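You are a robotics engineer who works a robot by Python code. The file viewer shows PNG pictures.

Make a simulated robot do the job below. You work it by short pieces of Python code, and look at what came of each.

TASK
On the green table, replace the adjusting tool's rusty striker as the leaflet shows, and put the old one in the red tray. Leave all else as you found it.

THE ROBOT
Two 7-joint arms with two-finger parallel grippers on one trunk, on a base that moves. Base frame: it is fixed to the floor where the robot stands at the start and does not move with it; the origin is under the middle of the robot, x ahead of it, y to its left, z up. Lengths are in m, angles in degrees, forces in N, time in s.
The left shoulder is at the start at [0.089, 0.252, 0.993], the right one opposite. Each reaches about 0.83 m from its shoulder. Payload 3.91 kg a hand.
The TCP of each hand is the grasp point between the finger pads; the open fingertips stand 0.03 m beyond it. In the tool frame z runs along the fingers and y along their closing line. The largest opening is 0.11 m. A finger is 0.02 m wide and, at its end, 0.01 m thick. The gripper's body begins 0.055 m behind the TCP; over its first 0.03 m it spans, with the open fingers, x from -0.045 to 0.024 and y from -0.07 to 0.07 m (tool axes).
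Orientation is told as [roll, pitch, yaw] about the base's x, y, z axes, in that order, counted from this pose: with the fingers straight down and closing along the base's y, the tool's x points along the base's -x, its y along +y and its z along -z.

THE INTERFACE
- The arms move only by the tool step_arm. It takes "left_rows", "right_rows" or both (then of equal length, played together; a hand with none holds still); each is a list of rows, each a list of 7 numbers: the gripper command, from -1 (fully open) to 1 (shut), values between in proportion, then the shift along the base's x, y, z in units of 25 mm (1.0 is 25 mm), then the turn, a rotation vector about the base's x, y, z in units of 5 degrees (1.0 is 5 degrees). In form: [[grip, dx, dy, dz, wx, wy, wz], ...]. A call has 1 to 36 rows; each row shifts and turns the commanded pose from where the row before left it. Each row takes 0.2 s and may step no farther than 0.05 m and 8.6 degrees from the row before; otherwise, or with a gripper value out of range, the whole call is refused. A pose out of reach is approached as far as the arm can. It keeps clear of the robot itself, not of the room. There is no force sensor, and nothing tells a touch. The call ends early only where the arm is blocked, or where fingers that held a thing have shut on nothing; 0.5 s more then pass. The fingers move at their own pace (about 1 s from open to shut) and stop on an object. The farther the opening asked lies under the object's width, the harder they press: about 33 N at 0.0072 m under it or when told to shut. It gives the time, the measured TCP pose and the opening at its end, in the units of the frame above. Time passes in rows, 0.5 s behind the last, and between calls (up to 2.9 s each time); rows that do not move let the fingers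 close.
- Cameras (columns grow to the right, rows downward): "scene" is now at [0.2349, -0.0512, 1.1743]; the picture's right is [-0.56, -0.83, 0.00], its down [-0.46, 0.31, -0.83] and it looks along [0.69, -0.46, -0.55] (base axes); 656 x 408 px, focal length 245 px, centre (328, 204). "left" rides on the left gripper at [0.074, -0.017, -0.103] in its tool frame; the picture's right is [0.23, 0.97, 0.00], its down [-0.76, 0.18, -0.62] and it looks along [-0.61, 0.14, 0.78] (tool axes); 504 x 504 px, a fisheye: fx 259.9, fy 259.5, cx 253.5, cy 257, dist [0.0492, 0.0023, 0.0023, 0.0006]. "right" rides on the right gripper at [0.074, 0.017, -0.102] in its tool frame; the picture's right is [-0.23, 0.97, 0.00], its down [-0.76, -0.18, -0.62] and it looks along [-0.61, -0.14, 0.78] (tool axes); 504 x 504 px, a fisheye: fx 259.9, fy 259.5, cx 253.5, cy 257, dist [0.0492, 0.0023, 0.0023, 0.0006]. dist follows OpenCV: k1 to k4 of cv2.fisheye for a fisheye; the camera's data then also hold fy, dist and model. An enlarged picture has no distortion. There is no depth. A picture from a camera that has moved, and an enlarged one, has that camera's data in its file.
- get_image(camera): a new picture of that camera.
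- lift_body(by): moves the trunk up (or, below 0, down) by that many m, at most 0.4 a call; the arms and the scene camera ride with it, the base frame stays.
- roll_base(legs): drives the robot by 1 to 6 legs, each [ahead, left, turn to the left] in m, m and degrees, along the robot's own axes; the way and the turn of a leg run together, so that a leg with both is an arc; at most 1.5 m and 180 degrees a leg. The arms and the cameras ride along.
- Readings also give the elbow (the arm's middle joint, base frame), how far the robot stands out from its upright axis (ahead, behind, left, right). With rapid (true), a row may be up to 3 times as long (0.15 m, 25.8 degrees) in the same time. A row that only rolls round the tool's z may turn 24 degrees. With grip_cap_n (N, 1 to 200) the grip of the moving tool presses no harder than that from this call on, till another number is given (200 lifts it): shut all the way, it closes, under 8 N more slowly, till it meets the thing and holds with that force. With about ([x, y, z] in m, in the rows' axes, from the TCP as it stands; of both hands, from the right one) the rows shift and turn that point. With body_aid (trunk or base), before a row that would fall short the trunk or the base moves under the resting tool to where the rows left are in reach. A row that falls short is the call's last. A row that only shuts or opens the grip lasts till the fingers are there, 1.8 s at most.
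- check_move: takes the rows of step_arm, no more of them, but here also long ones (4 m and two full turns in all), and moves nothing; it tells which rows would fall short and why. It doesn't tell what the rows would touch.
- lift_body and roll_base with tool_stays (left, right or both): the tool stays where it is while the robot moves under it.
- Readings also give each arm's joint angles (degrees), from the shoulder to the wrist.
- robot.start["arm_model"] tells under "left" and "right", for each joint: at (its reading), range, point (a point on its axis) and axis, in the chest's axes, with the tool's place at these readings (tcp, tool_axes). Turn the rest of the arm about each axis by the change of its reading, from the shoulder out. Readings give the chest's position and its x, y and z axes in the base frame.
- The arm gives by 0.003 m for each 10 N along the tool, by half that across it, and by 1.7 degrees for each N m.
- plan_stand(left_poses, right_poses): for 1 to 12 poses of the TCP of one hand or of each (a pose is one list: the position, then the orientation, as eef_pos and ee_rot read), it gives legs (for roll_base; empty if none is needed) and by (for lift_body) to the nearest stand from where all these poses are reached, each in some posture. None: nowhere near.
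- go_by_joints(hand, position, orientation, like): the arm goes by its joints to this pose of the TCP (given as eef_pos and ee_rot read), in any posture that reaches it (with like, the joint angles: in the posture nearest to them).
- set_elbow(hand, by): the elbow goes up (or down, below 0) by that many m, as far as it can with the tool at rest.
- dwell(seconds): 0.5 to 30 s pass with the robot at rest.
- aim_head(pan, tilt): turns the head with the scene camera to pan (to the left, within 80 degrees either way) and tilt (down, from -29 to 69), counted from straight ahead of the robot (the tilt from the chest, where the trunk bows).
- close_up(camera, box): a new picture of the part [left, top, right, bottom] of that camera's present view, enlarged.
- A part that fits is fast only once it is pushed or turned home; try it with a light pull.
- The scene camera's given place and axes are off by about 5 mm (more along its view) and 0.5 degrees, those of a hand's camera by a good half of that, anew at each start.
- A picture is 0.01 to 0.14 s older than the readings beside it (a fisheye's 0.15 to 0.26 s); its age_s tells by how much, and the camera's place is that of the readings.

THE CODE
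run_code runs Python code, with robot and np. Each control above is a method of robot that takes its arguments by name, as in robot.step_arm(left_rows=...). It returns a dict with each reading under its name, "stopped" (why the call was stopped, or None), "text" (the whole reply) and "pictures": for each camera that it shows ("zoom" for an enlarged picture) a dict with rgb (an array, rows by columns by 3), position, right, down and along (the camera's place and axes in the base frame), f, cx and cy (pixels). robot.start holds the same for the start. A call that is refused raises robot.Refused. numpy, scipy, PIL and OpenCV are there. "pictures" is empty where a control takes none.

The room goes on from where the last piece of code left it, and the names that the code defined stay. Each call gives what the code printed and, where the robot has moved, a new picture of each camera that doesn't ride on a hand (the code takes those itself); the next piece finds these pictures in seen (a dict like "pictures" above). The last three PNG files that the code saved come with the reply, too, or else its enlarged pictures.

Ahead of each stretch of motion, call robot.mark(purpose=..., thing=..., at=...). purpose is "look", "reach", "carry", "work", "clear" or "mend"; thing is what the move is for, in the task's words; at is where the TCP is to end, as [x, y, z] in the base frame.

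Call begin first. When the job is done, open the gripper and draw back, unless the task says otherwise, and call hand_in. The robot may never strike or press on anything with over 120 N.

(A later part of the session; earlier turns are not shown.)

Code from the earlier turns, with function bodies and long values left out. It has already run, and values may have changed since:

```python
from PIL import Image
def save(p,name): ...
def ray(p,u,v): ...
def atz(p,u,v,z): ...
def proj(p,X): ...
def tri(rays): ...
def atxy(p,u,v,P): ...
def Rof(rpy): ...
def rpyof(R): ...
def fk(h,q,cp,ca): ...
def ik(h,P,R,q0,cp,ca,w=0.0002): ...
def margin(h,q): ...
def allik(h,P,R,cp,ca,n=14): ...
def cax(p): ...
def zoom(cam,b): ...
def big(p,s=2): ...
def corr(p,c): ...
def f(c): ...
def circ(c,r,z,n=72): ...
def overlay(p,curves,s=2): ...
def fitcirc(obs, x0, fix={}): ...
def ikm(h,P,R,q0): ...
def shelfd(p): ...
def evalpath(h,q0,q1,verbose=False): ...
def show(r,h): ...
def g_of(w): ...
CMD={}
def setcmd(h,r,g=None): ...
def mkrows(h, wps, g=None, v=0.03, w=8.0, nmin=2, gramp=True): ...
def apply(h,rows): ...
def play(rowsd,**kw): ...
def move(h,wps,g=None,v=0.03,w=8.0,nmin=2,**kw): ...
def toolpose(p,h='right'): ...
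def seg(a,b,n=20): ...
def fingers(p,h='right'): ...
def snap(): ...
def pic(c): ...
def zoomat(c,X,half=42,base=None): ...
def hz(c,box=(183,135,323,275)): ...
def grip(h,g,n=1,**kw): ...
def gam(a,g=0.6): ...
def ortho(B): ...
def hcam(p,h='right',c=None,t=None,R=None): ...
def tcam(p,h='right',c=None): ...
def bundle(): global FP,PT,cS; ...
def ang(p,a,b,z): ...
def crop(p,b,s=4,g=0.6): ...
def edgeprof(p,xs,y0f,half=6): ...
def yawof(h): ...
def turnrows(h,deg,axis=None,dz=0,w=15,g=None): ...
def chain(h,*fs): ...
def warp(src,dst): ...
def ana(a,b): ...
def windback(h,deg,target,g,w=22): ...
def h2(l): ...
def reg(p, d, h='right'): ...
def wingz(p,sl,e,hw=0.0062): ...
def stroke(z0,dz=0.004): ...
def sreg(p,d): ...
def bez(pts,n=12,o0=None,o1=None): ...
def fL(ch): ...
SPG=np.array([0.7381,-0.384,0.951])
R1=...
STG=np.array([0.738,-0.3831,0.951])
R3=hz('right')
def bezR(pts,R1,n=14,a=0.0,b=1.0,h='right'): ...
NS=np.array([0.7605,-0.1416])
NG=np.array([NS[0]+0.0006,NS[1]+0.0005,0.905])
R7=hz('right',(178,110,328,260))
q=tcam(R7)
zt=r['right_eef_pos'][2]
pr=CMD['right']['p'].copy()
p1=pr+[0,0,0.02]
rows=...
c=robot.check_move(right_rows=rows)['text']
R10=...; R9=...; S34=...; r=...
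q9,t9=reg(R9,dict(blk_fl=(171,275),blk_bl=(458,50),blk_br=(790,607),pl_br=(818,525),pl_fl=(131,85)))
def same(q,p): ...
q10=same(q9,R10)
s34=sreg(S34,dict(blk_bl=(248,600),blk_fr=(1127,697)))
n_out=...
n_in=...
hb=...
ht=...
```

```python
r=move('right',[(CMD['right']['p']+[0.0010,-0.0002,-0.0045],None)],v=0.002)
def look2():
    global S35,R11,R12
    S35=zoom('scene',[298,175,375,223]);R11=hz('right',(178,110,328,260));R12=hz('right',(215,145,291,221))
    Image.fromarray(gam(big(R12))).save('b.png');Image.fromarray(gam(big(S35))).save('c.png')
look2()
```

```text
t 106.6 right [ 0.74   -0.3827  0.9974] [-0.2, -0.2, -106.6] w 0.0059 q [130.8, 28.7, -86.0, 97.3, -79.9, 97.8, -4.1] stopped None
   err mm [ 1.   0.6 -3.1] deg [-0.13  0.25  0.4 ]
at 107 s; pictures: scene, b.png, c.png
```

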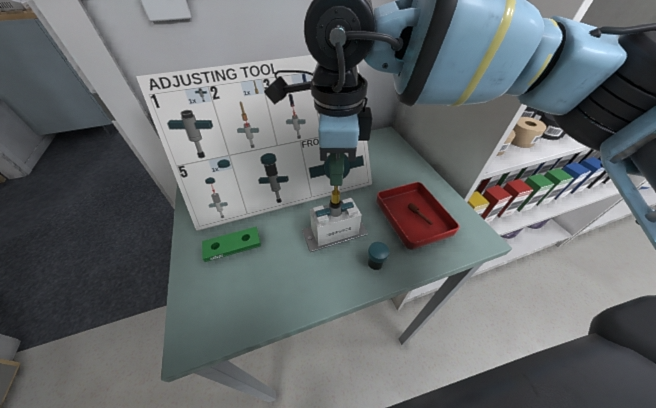

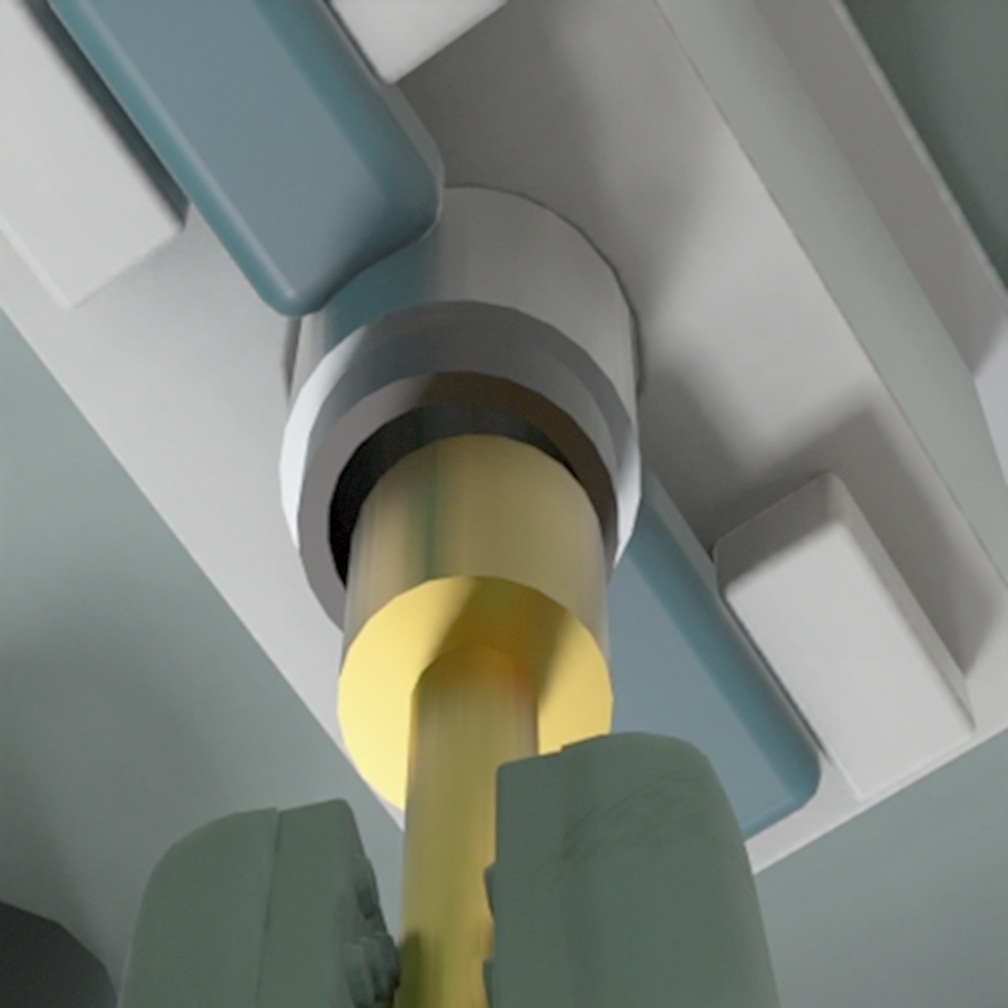

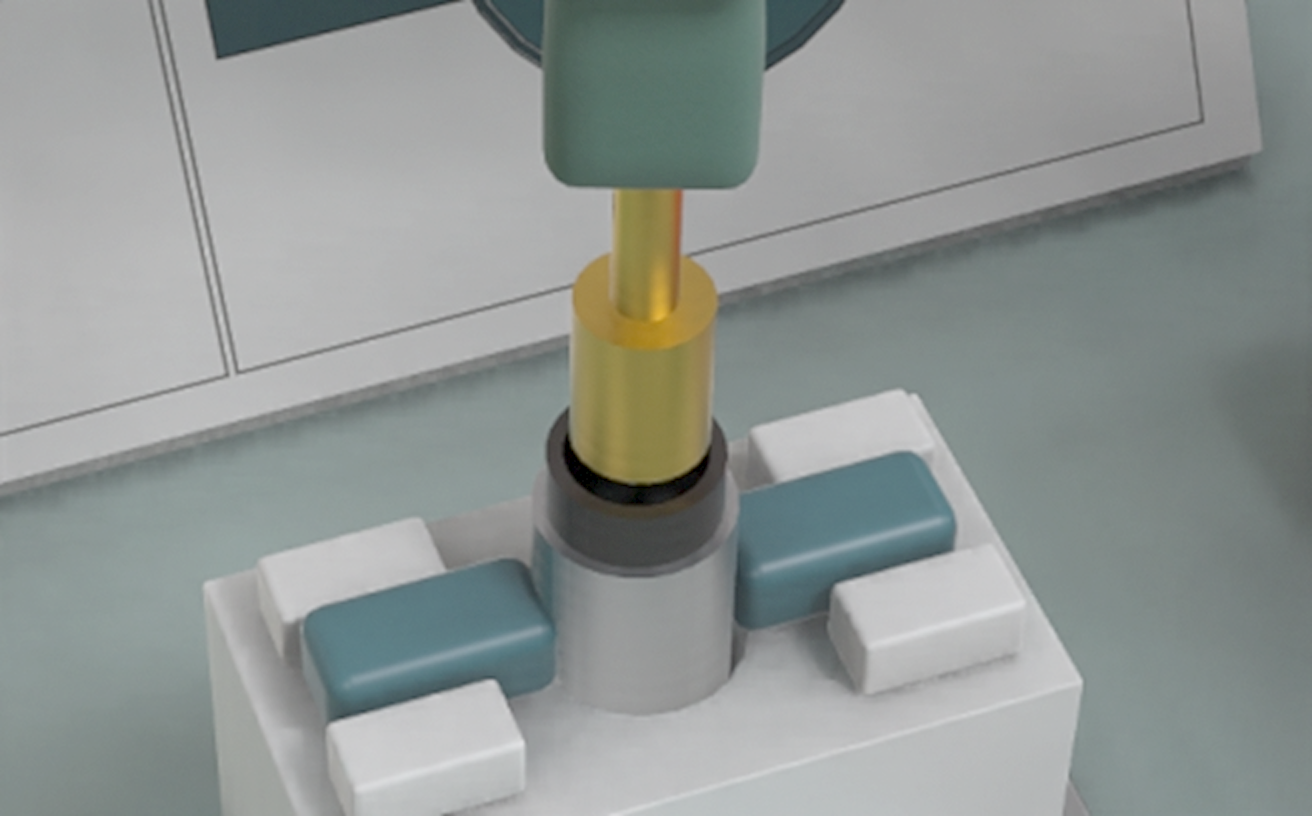

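```python
r=move('right',[(CMD['right']['p']+[-0.0006,0.0004,0.0],None)],v=0.002)
look2()
```

```text
t 107.3 right [ 0.7375 -0.3828  0.999 ] [-0.1, -0.2, -106.6] w 0.0059 q [130.8, 28.7, -86.0, 97.5, -80.0, 97.7, -3.9] stopped None
   err mm [-0.9  0.1 -1.5] deg [-0.16  0.15  0.4 ]
at 107 s; pictures: scene, b.png, c.png
```

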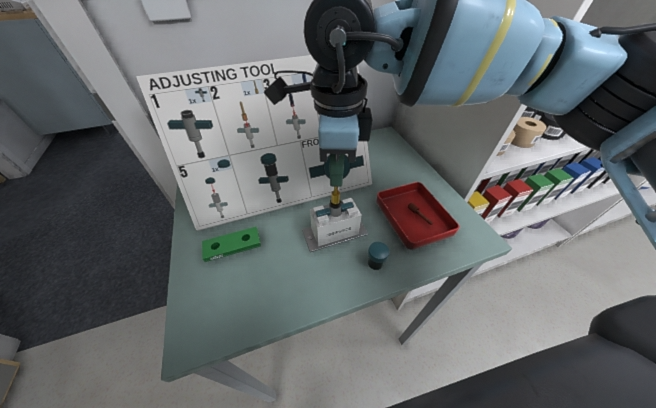

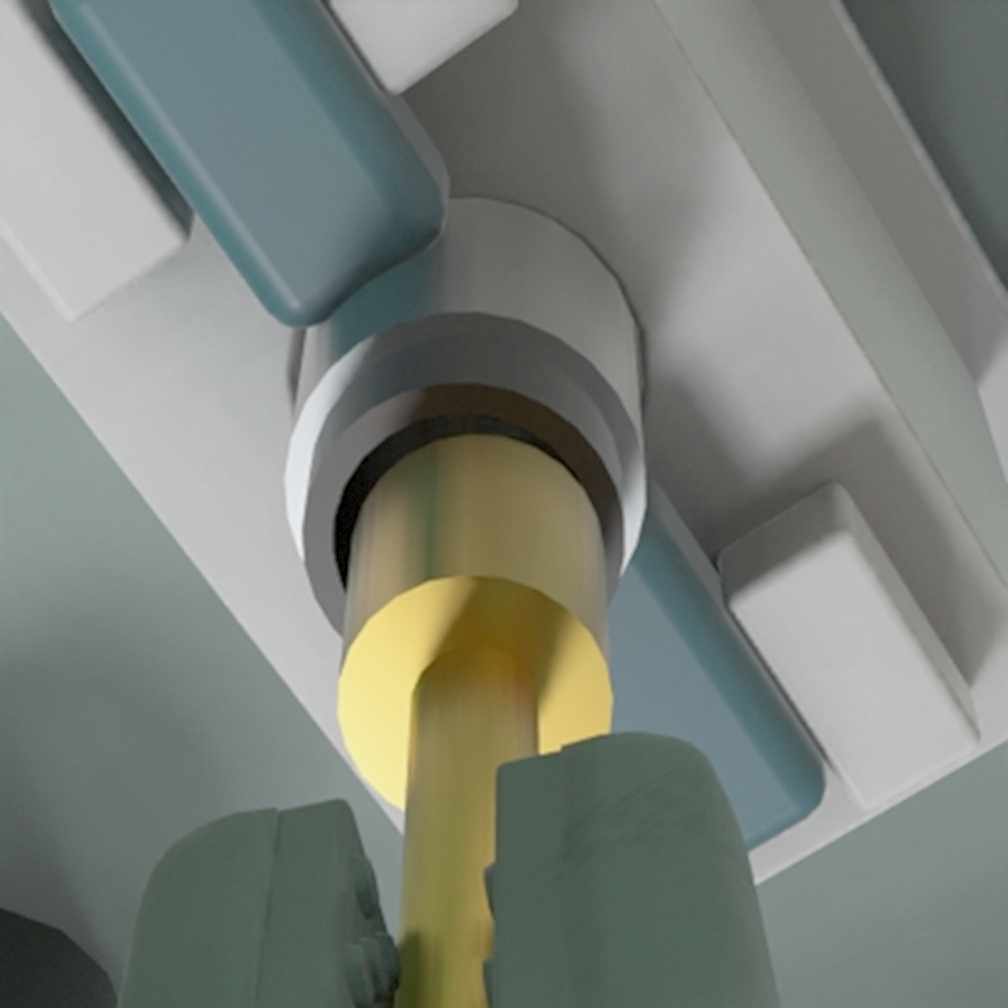

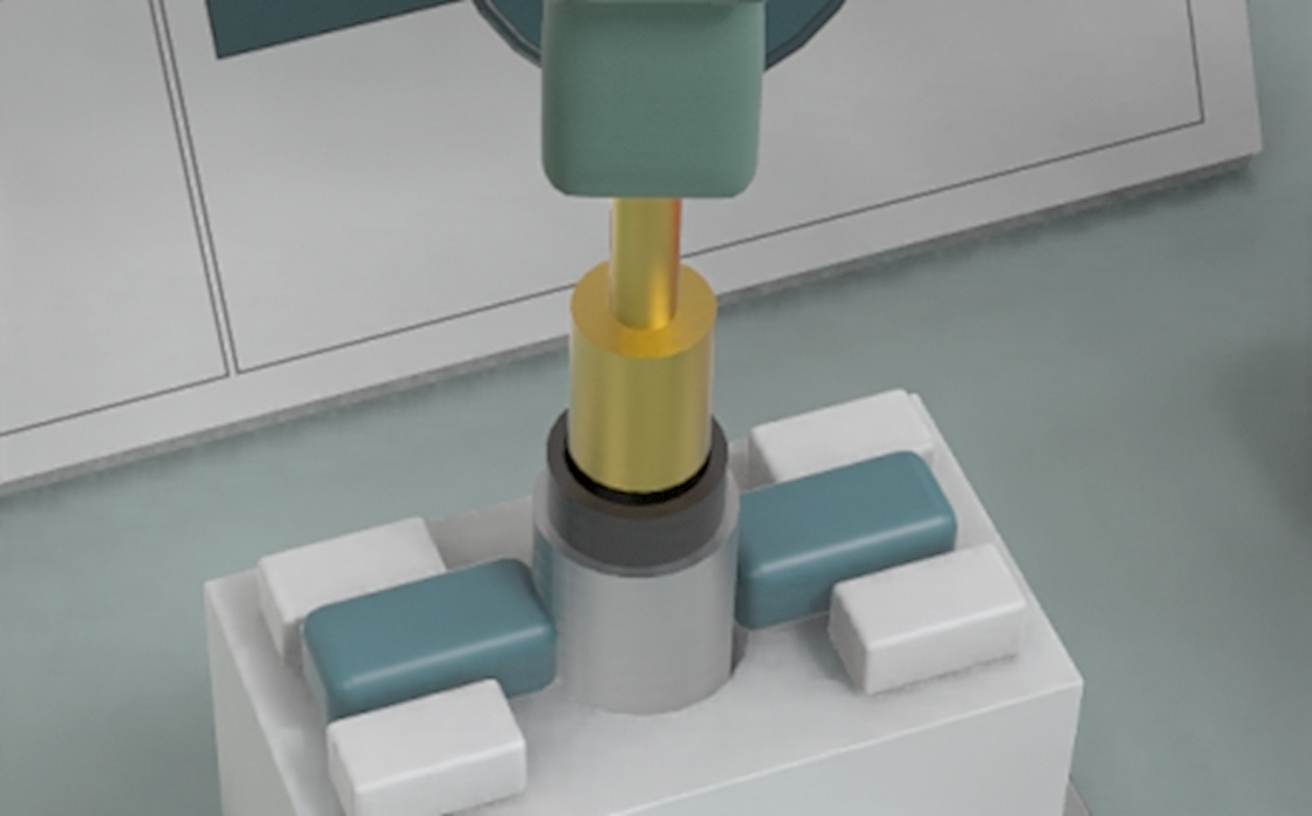

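```python
p=CMD['right']['p']+[-0.0008,0.0003,0.0]
rows=chain('right',lambda:mkrows('right',[(p,None)],v=0.002,nmin=1),lambda:mkrows('right',[(p+[0,0,-0.005],None)],v=0.0015))
r=play({'right':rows})
look2()
```

```text
t 108.8 right [ 0.7386 -0.3826  0.9936] [-0.1, -0.1, -106.6] w 0.0059 q [130.4, 28.8, -86.2, 97.8, -80.3, 97.3, -3.7] stopped None
   err mm [ 1.  -0.  -1.9] deg [-0.07  0.12  0.4 ]
at 109 s; pictures: scene, b.png, c.png
```

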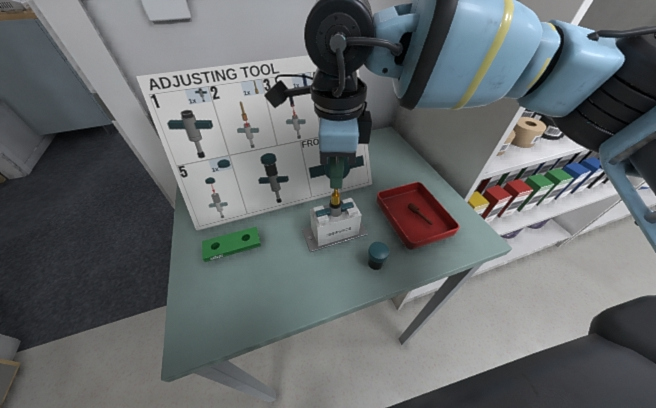

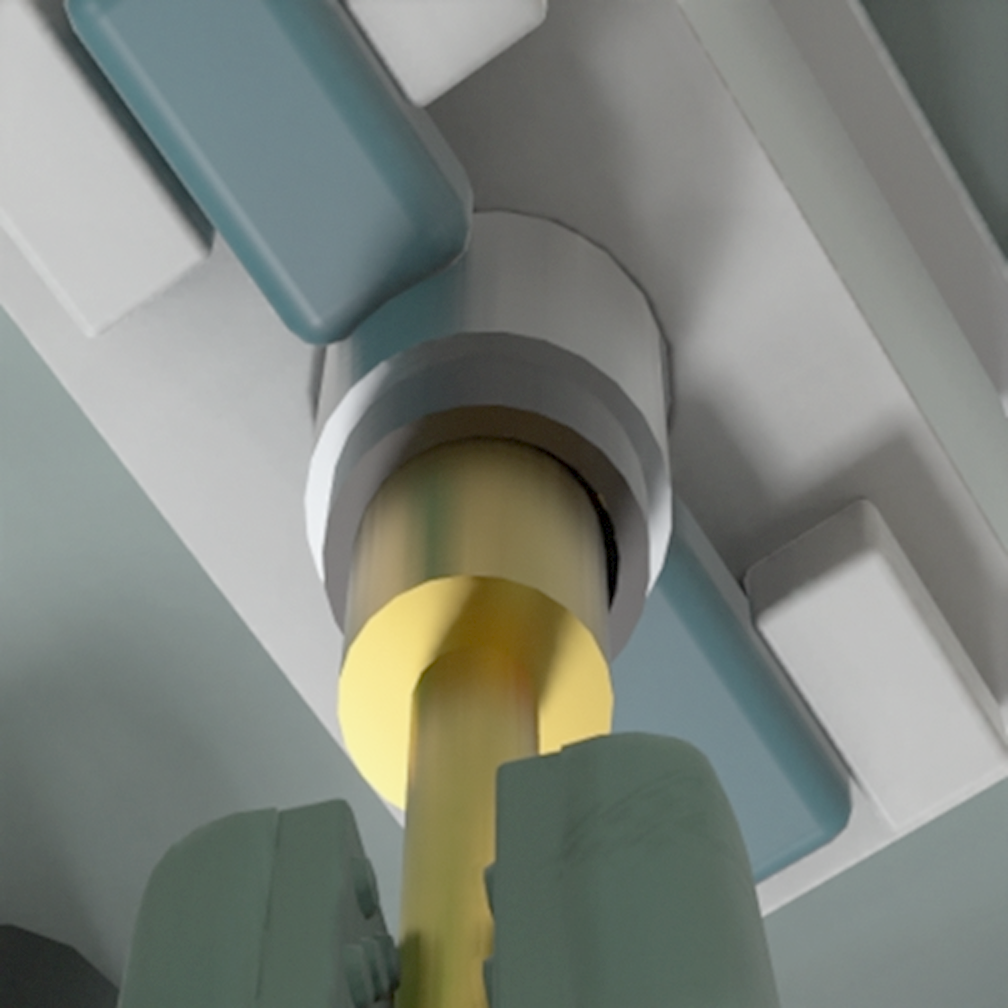

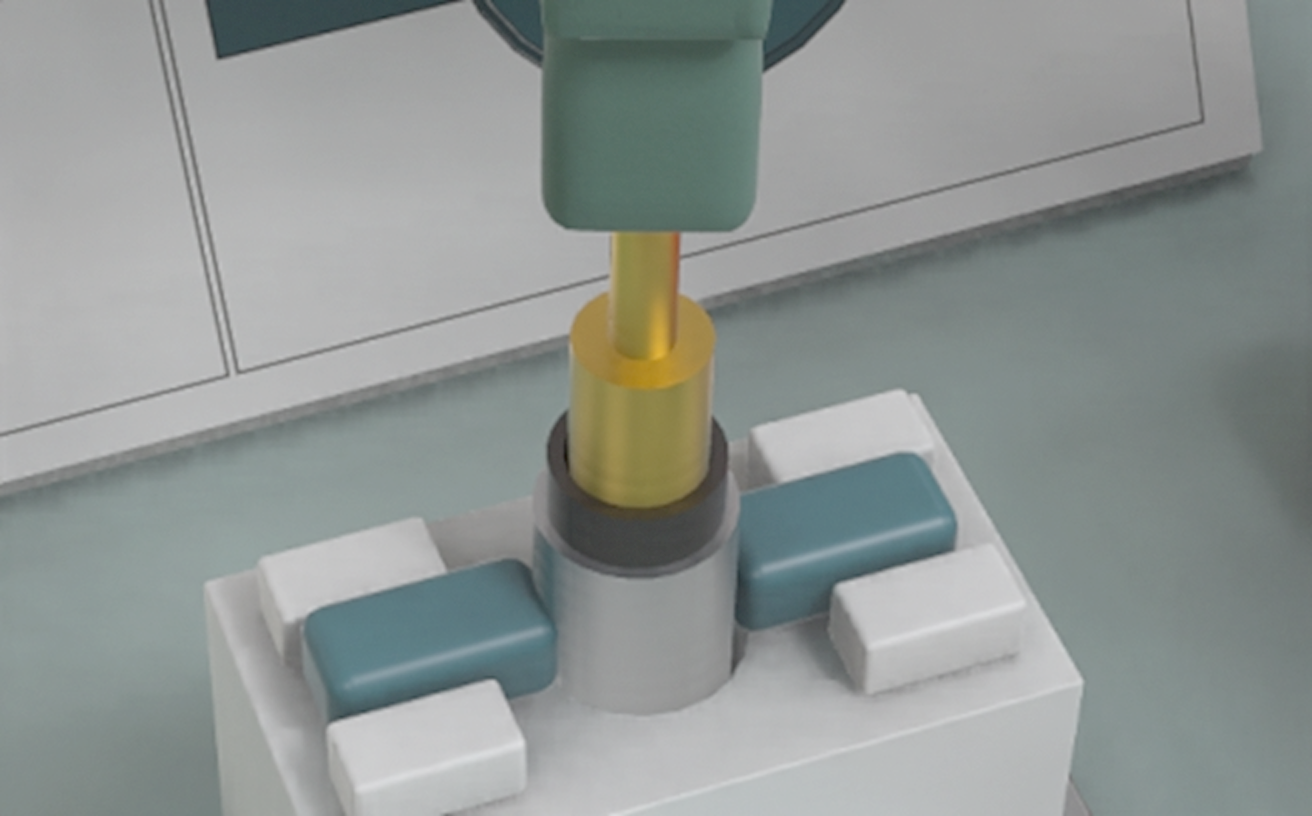

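```python
p=CMD['right']['p']+[0.0004,0,0]
r=move('right',[([p[0],p[1],0.983],None)],v=0.004)
if r['right_eef_pos'][2]-0.983<0.001:
    r=move('right',[([p[0],p[1],0.951],None)],v=0.006)
look2()
Image.fromarray(gam(np.hstack([R3['rgb'],hz('right')['rgb']]))).save('a.png')
```

```text
t 110.2 right [ 0.7373 -0.3808  0.9816] [-0.1, -0.2, -106.6] w 0.0059 q [129.2, 29.0, -86.7, 98.4, -81.5, 96.3, -3.6] stopped None
   err mm [-0.7  1.8 -1.4] deg [-0.16  0.15  0.4 ]
t 112.0 right [ 0.7371 -0.384   0.9526] [0.0, -0.1, -106.6] w 0.0059 q [126.5, 29.5, -88.1, 99.8, -84.3, 94.0, -3.1] stopped None
   err mm [-0.9 -1.4  1.6] deg [-0.1   0.03  0.4 ]
at 112 s; pictures: scene, b.png, c.png, a.png
```

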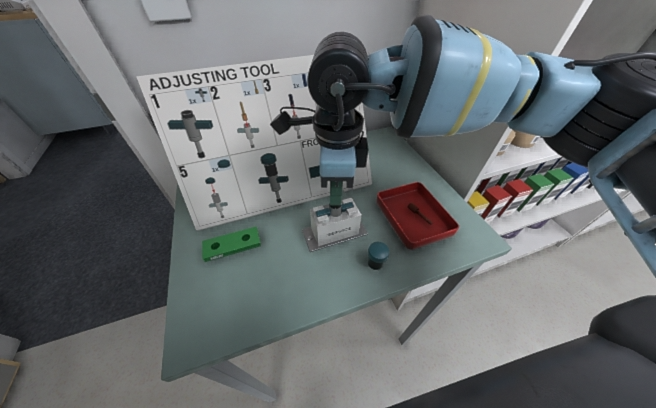

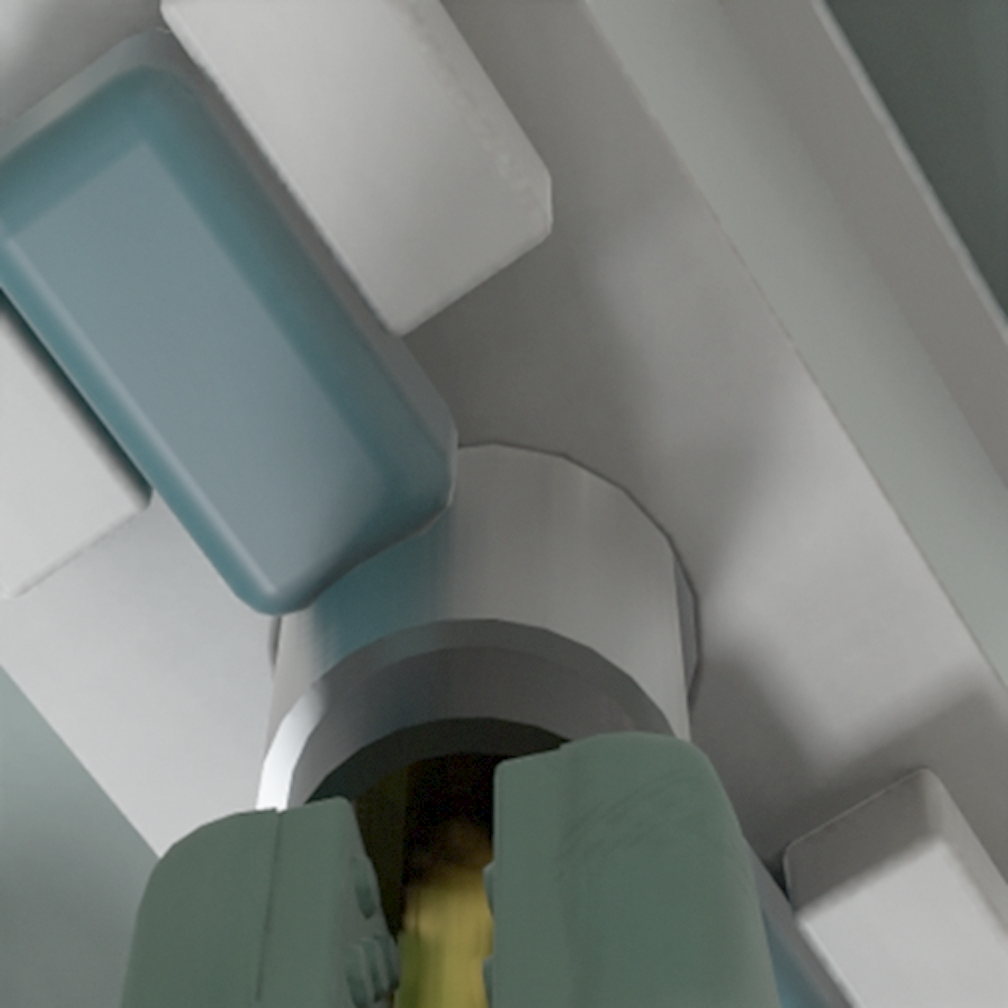

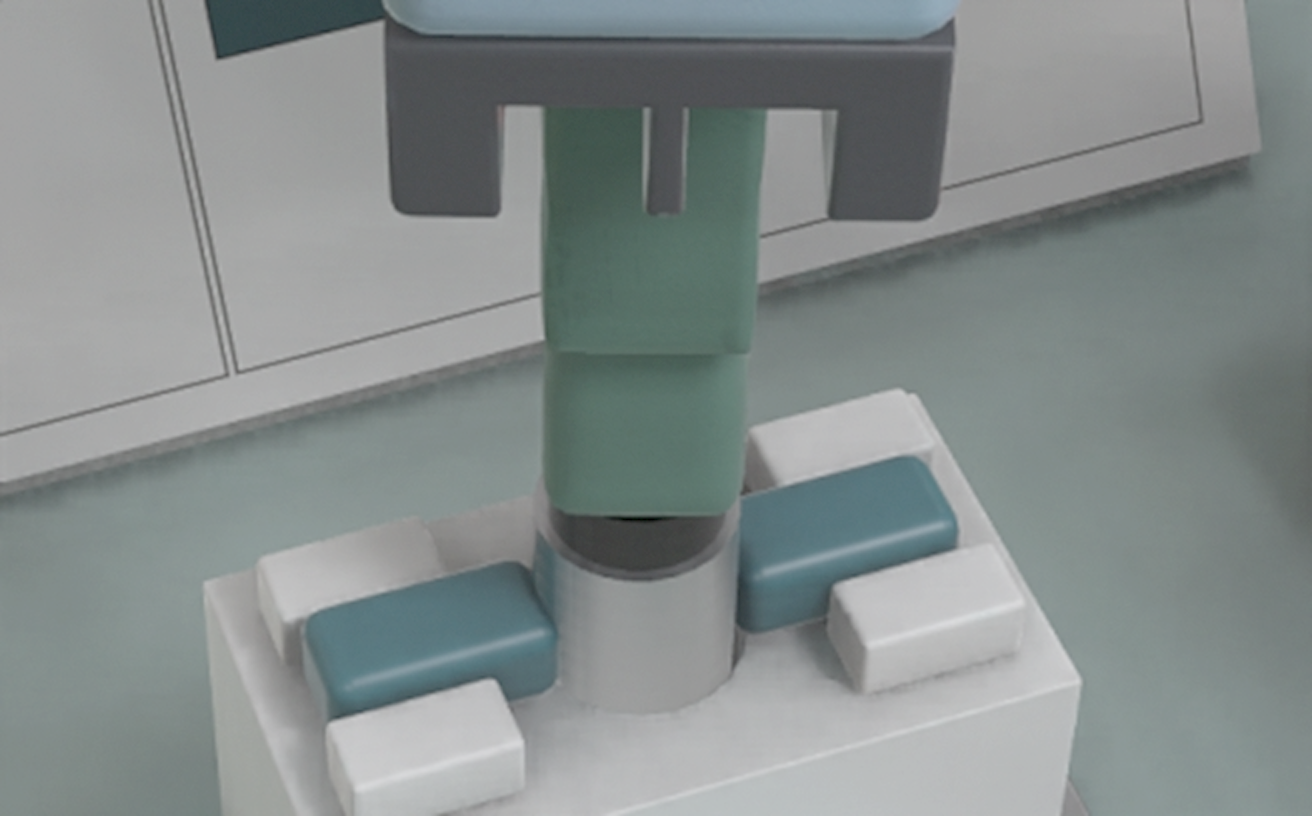

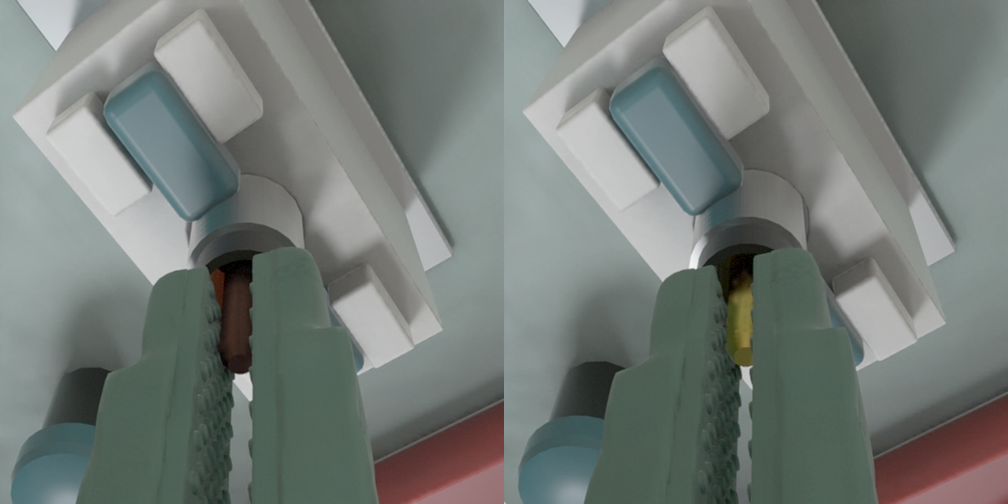

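```python
RW=[0.61,-0.58,1.01]
robot.mark(purpose='clear',thing='new striker in the body',at=RW)
g=g_of(0.03)
p0=CMD['right']['p'].copy()
rows=chain('right',lambda:[[g,0,0,0,0,0,0]],lambda:mkrows('right',[(p0+[0,0,0.03],None)],v=0.015))
r=play({'right':rows})
R13=hz('right');S36=zoomat('scene',[0.737,-0.383,0.94],32)
robot.mark(purpose='carry',thing='blue spring, onto the new striker',at=[float(x) for x in SPG])
pl=CMD['left']['p'].copy();pr=CMD['right']['p'].copy();g=g_of(0.056)
rrows=mkrows('right',bezR([pr,pr+[0,0,0.03],[0.69,-0.48,1.02],RW],[0,0,-25],a=0.1),g=g,v=0.035,w=8.3)
lrows=[[1,0,0,0,0,0,0]]*2+mkrows('left',bez([pl,[0.71,-0.15,1.04],[SPG[0],SPG[1],1.05],SPG+[-0.0003,0.0003,0.054]],n=20),v=0.04)
n=max(len(rrows),len(lrows))
c=robot.check_move(left_rows=lrows+[[1,0,0,0,0,0,0]]*(n-len(lrows)),right_rows=rrows+[[g,0,0,0,0,0,0]]*(n-len(rrows)))['text'];print(c,len(lrows),len(rrows))
if c.startswith('every'):
    r=play({'left':lrows,'right':rrows})
    S37=zoom('scene',[298,175,375,223]);L5=hz('left',(178,110,328,260));L6=hz('left',(213,160,289,236))
    Image.fromarray(gam(np.hstack([R1['rgb'],R13['rgb']]))).save('a.png');Image.fromarray(gam(big(L5))).save('b.png');Image.fromarray(gam(big(S37))).save('c.png')
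```

```text
t 113.5 right [ 0.7379 -0.3832  0.978 ] [0.0, -0.1, -106.6] w 0.0295 q [129.3, 29.2, -87.4, 98.8, -81.6, 95.7, -3.5] stopped None
   err mm [-0.1 -0.6 -3. ] deg [-0.1   0.03  0.4 ]
every row is in reach 17 12
t 117.4 left [ 0.7381 -0.3834  1.005 ] [0.1, 0.0, 73.1] w 0.0129 q [135.7, -8.8, -91.6, 63.5, -74.9, 93.2, -34.0] stopped None
   err mm [0.3 0.3 0. ] deg [0.03 0.1  0.1 ]
t 117.4 right [ 0.6087 -0.5791  1.0078] [0.1, 0.0, -24.7] w 0.056 q [127.3, 69.9, -75.1, 129.3, -74.4, 104.6, -93.9] stopped None
   err mm [-1.3  0.9 -2.2] deg [ 0.09 -0.04  0.3 ]
at 117 s; pictures: scene, a.png, b.png, c.png
```

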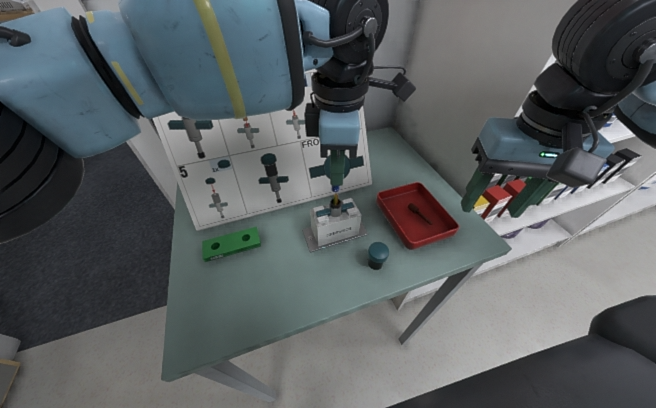

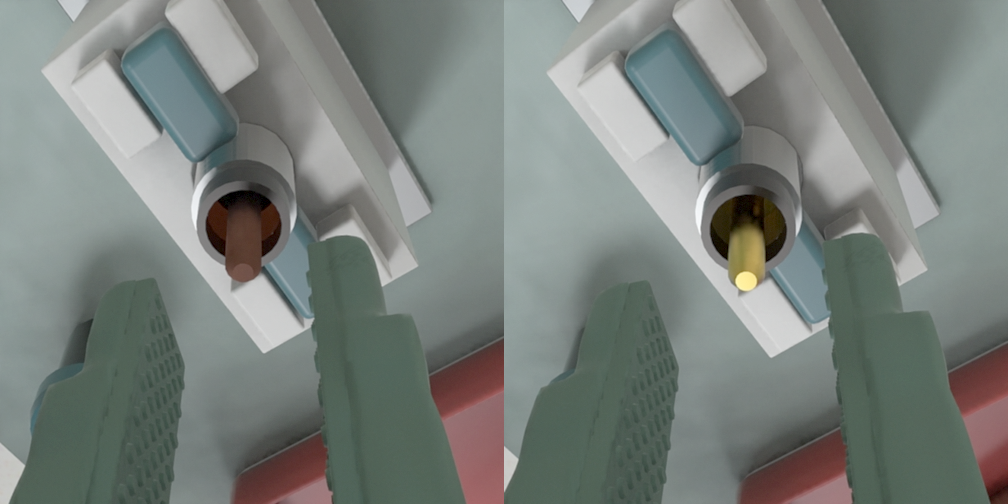

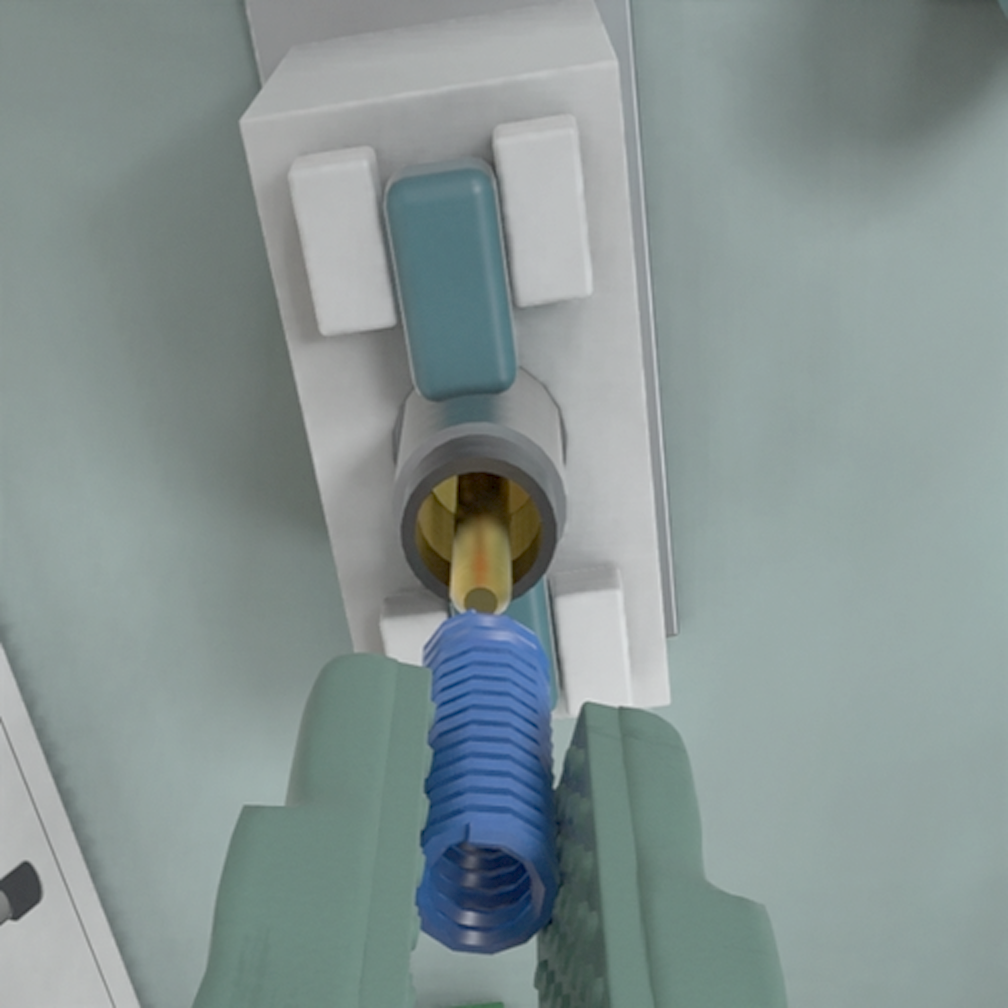

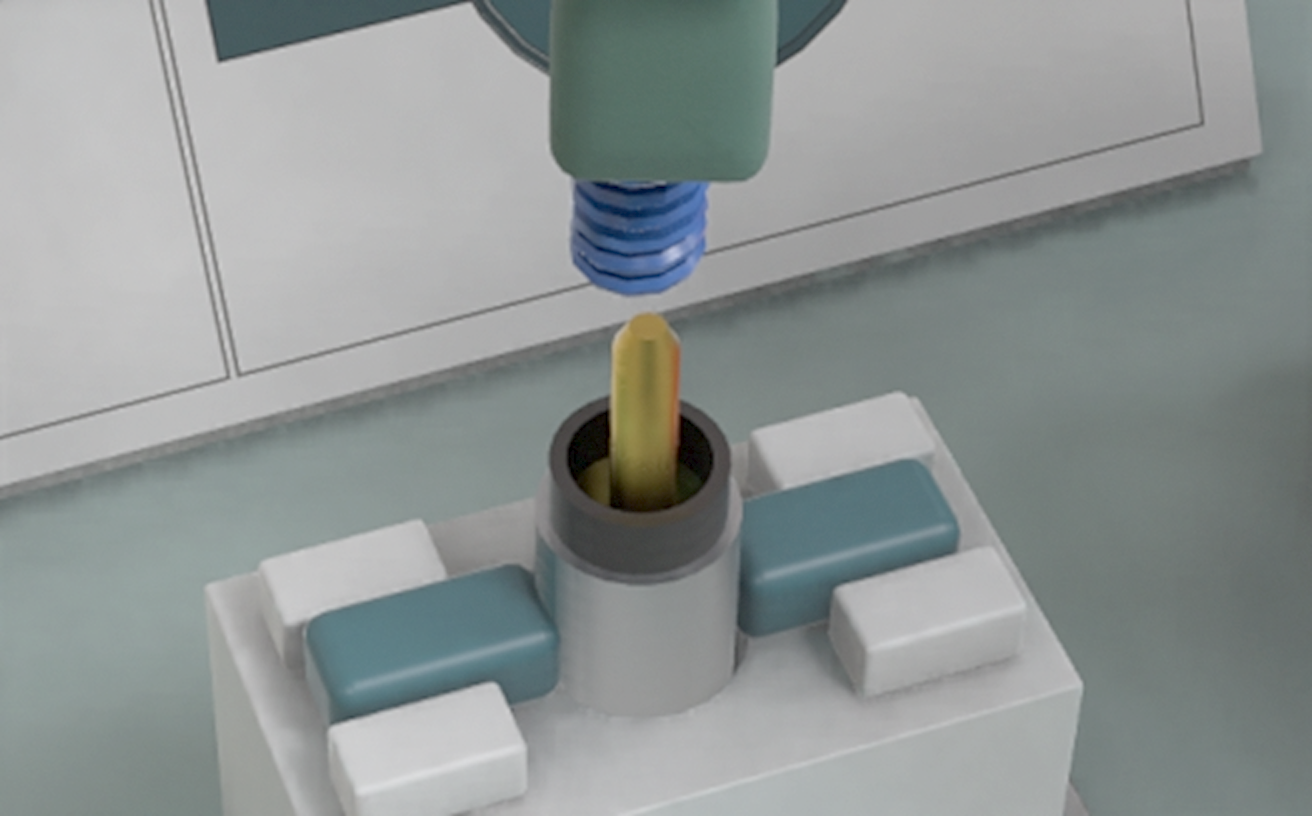

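```python
qL,tL=reg(L5,dict(blk_br=(239,121),blk_fr=(617,60),blk_fl=(671,705),pl_fl=(679,633)),'left')
s37=sreg(S37,dict(blk_bl=(205,585),blk_fr=(1084,685)))
tip,e=tri([ray(qL,481/2,600/2),ray(s37,646/2,326/2)]);print(tL,tip,e)
print(fitcirc([(qL,h2([(401,528),(425,476),(480,456),(535,477),(558,528),(535,583),(425,583)])),(s37,h2([(549,458),(572,504),(640,526),(708,503),(731,458),(708,414),(572,414)]))],[0.738,-0.383,0.9154,0.0098]))
sp=fitcirc([(qL,h2([(423,655),(445,620),(487,613),(530,628),(550,665)])),(s37,h2([(571,250),(592,282),(638,294),(685,277),(705,245)]))],[0.738,-0.383,0.948,0.0068]);print(sp)
d=tip[:2]-sp[0][:2];print(d)
if abs(tip[2]-0.936)<0.002 and np.linalg.norm(d)<0.003:
    p=CMD['left']['p']+[d[0],d[1],-0.005]
    rows=chain('left',lambda:mkrows('left',[(p,None),(p+[0,0,-0.017],None)],v=0.003))
    r=play({'left':rows})
    S38=zoom('scene',[298,175,375,223]);L7=hz('left',(178,110,328,260))
    Image.fromarray(gam(big(L7))).save('b.png');Image.fromarray(gam(big(S38))).save('c.png')
```

```text
[ 0.7364 -0.3837  1.0061] [ 0.7372 -0.3833  0.9358] [np.float64(0.00020876059801380295), np.float64(0.00020876059801377243)]
(array([ 0.7376, -0.383 ,  0.9149,  0.0099]), array([-0.01,  0.01, -0.05,  0.16,  0.09, -0.16, -0.23,  0.11,  0.18,
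       -0.04, -0.21, -0.05,  0.13,  0.06]))
(array([ 0.7366, -0.3814,  0.9491,  0.007 ]), array([ 0.11,  0.23, -0.44, -0.18,  0.11, -0.29,  0.1 ,  0.2 , -0.08,
        0.24]))
[ 0.0006 -0.0018]
t 119.7 left [ 0.7372 -0.3875  0.9828] [0.2, -0.1, 73.1] w 0.0129 q [133.7, -9.1, -92.9, 64.0, -76.2, 91.4, -33.7] stopped None
   err mm [-1.2 -2.  -0.2] deg [0.15 0.16 0.1 ]
at 120 s; pictures: scene, b.png, c.png
```

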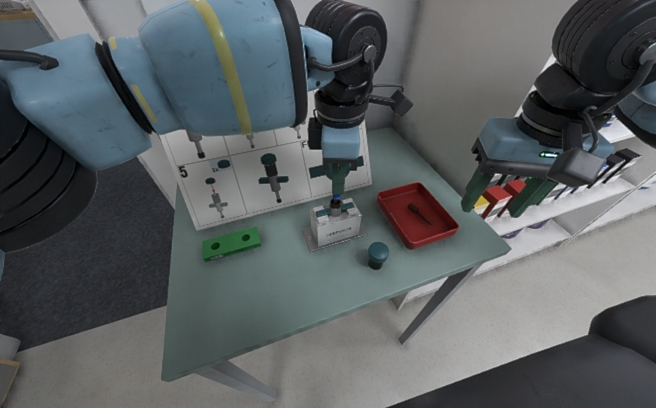

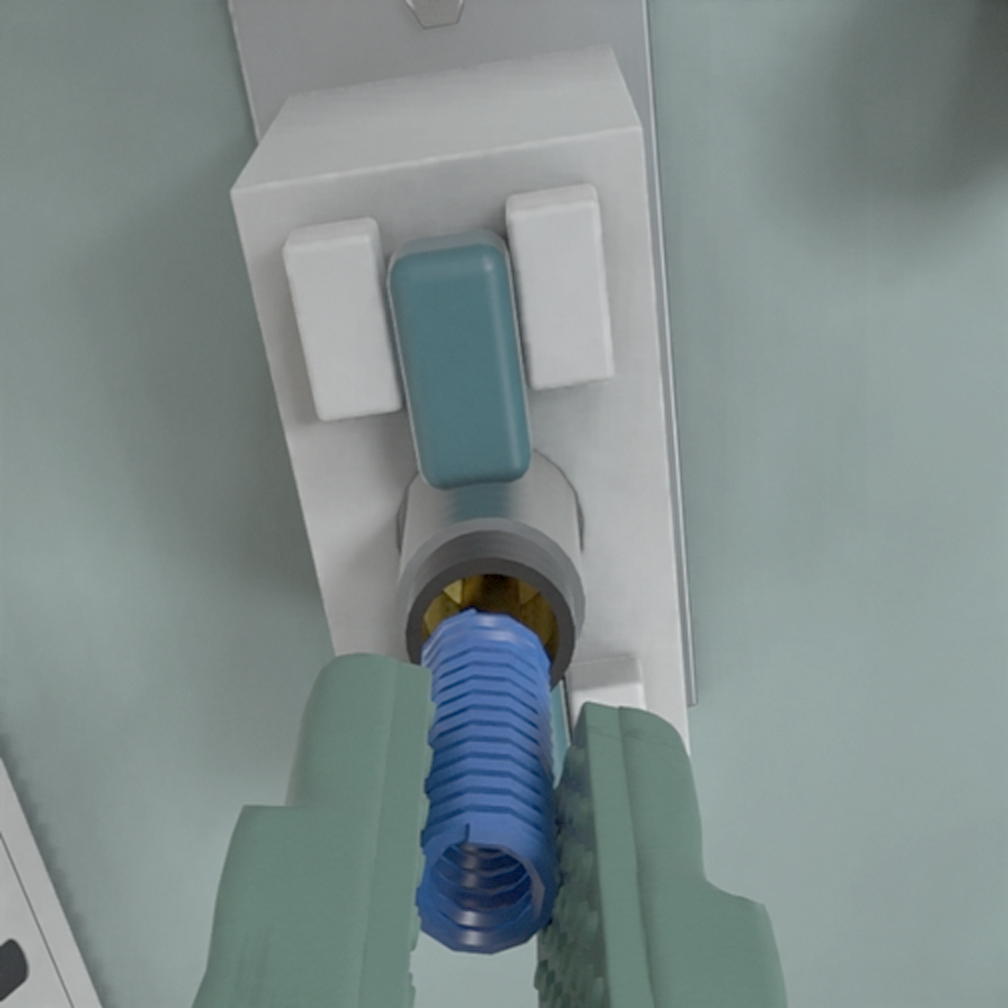

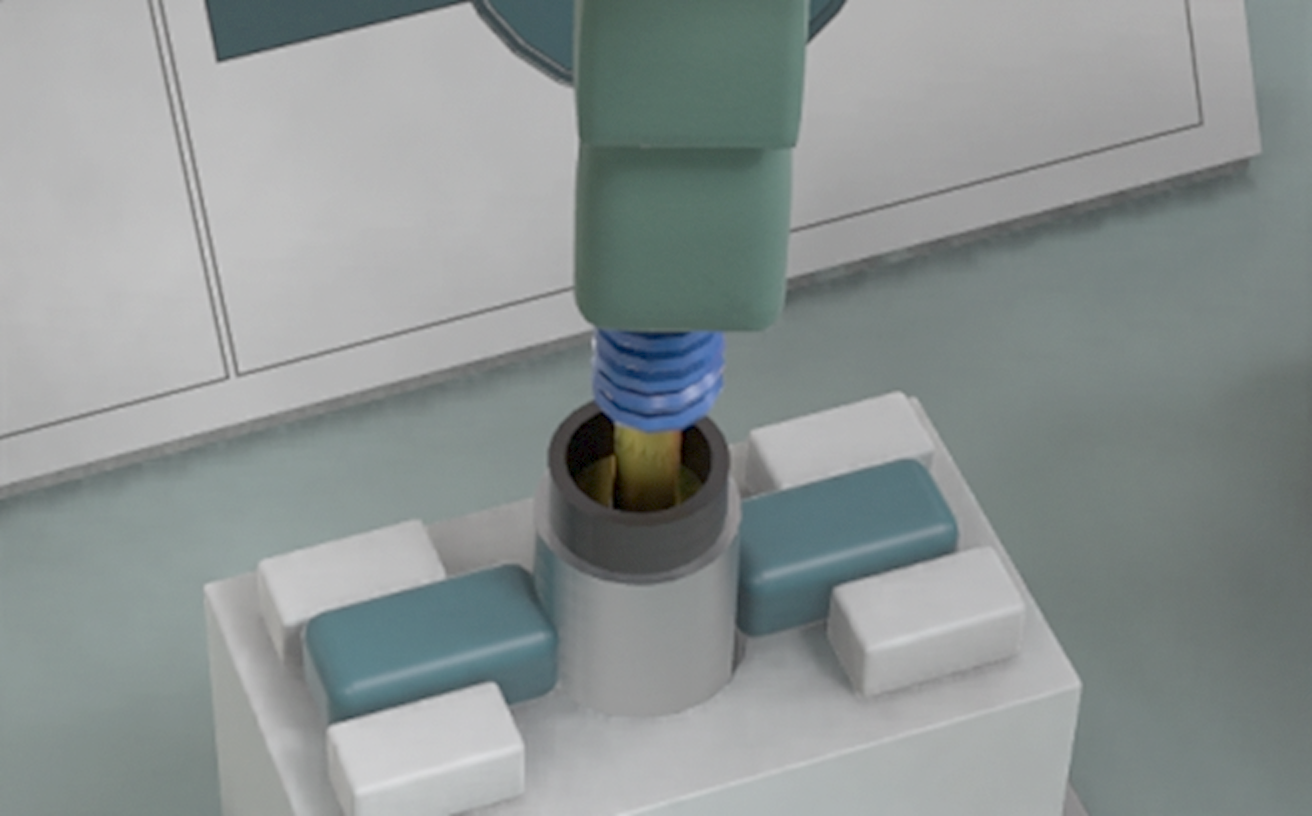

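```python
p=CMD['left']['p']+[0.0001,0.0012,-0.003]
r=move('left',[(p,None),(p+[0,0,-0.011],None)],v=0.003)
S39=zoom('scene',[298,175,375,223]);L8=hz('left',(178,110,328,260))
Image.fromarray(gam(big(L8))).save('b.png');Image.fromarray(gam(big(S39))).save('c.png')
```

```text
t 121.2 left [ 0.7385 -0.3846  0.9732] [-0.1, 0.0, 73.1] w 0.0129 q [132.8, -8.6, -93.4, 65.0, -76.9, 90.4, -33.3] stopped None
   err mm [-0.  -0.3  4.2] deg [-0.03 -0.1   0.1 ]
at 121 s; pictures: scene, b.png, c.png
```

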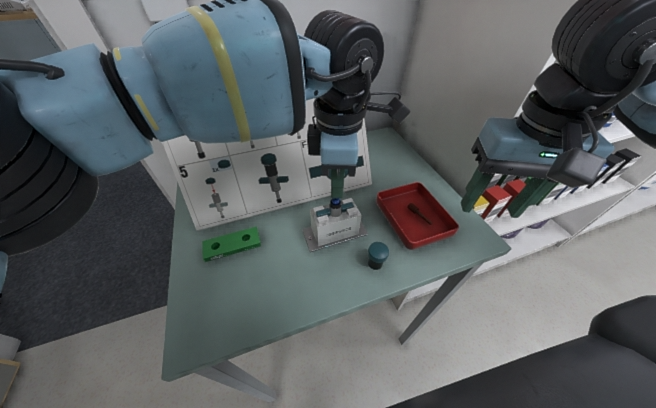

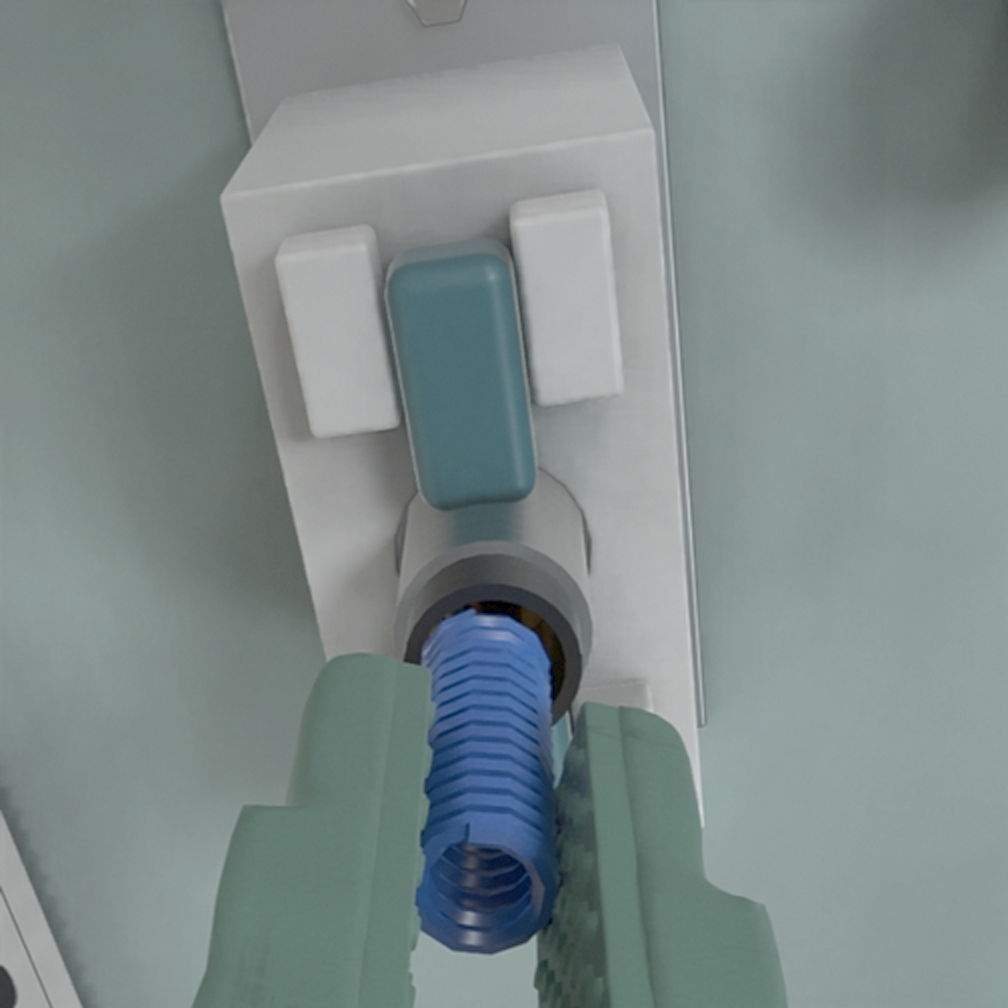

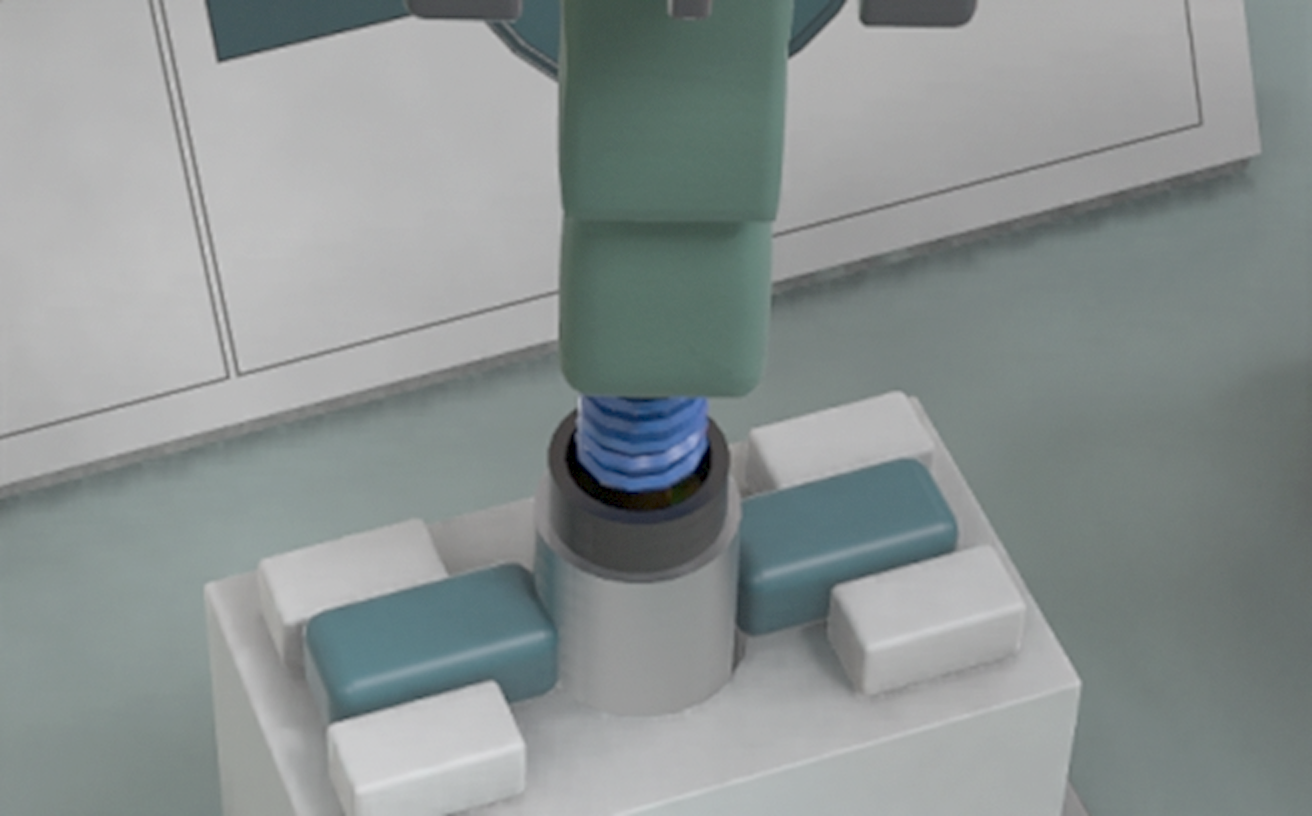

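```python
p0=CMD['left']['p'].copy();p=p0+[-0.0011,0.0003,0.004]
rows=chain('left',lambda:mkrows('left',[(p,None)],v=0.003),lambda:mkrows('left',[(p+[0,0,-0.006],None)],v=0.002))
r=play({'left':rows})
S39=zoom('scene',[298,175,375,223]);L8=hz('left',(178,110,328,260))
Image.fromarray(gam(big(L8))).save('b.png');Image.fromarray(gam(big(S39))).save('c.png')
```

```text
t 122.8 left [ 0.7381 -0.3843  0.9683] [0.2, 0.0, 73.1] w 0.0129 q [132.3, -8.5, -93.7, 65.4, -77.1, 90.0, -33.0] stopped None
   err mm [ 0.7 -0.3  1.3] deg [0.06 0.19 0.1 ]
at 123 s; pictures: scene, b.png, c.png
```

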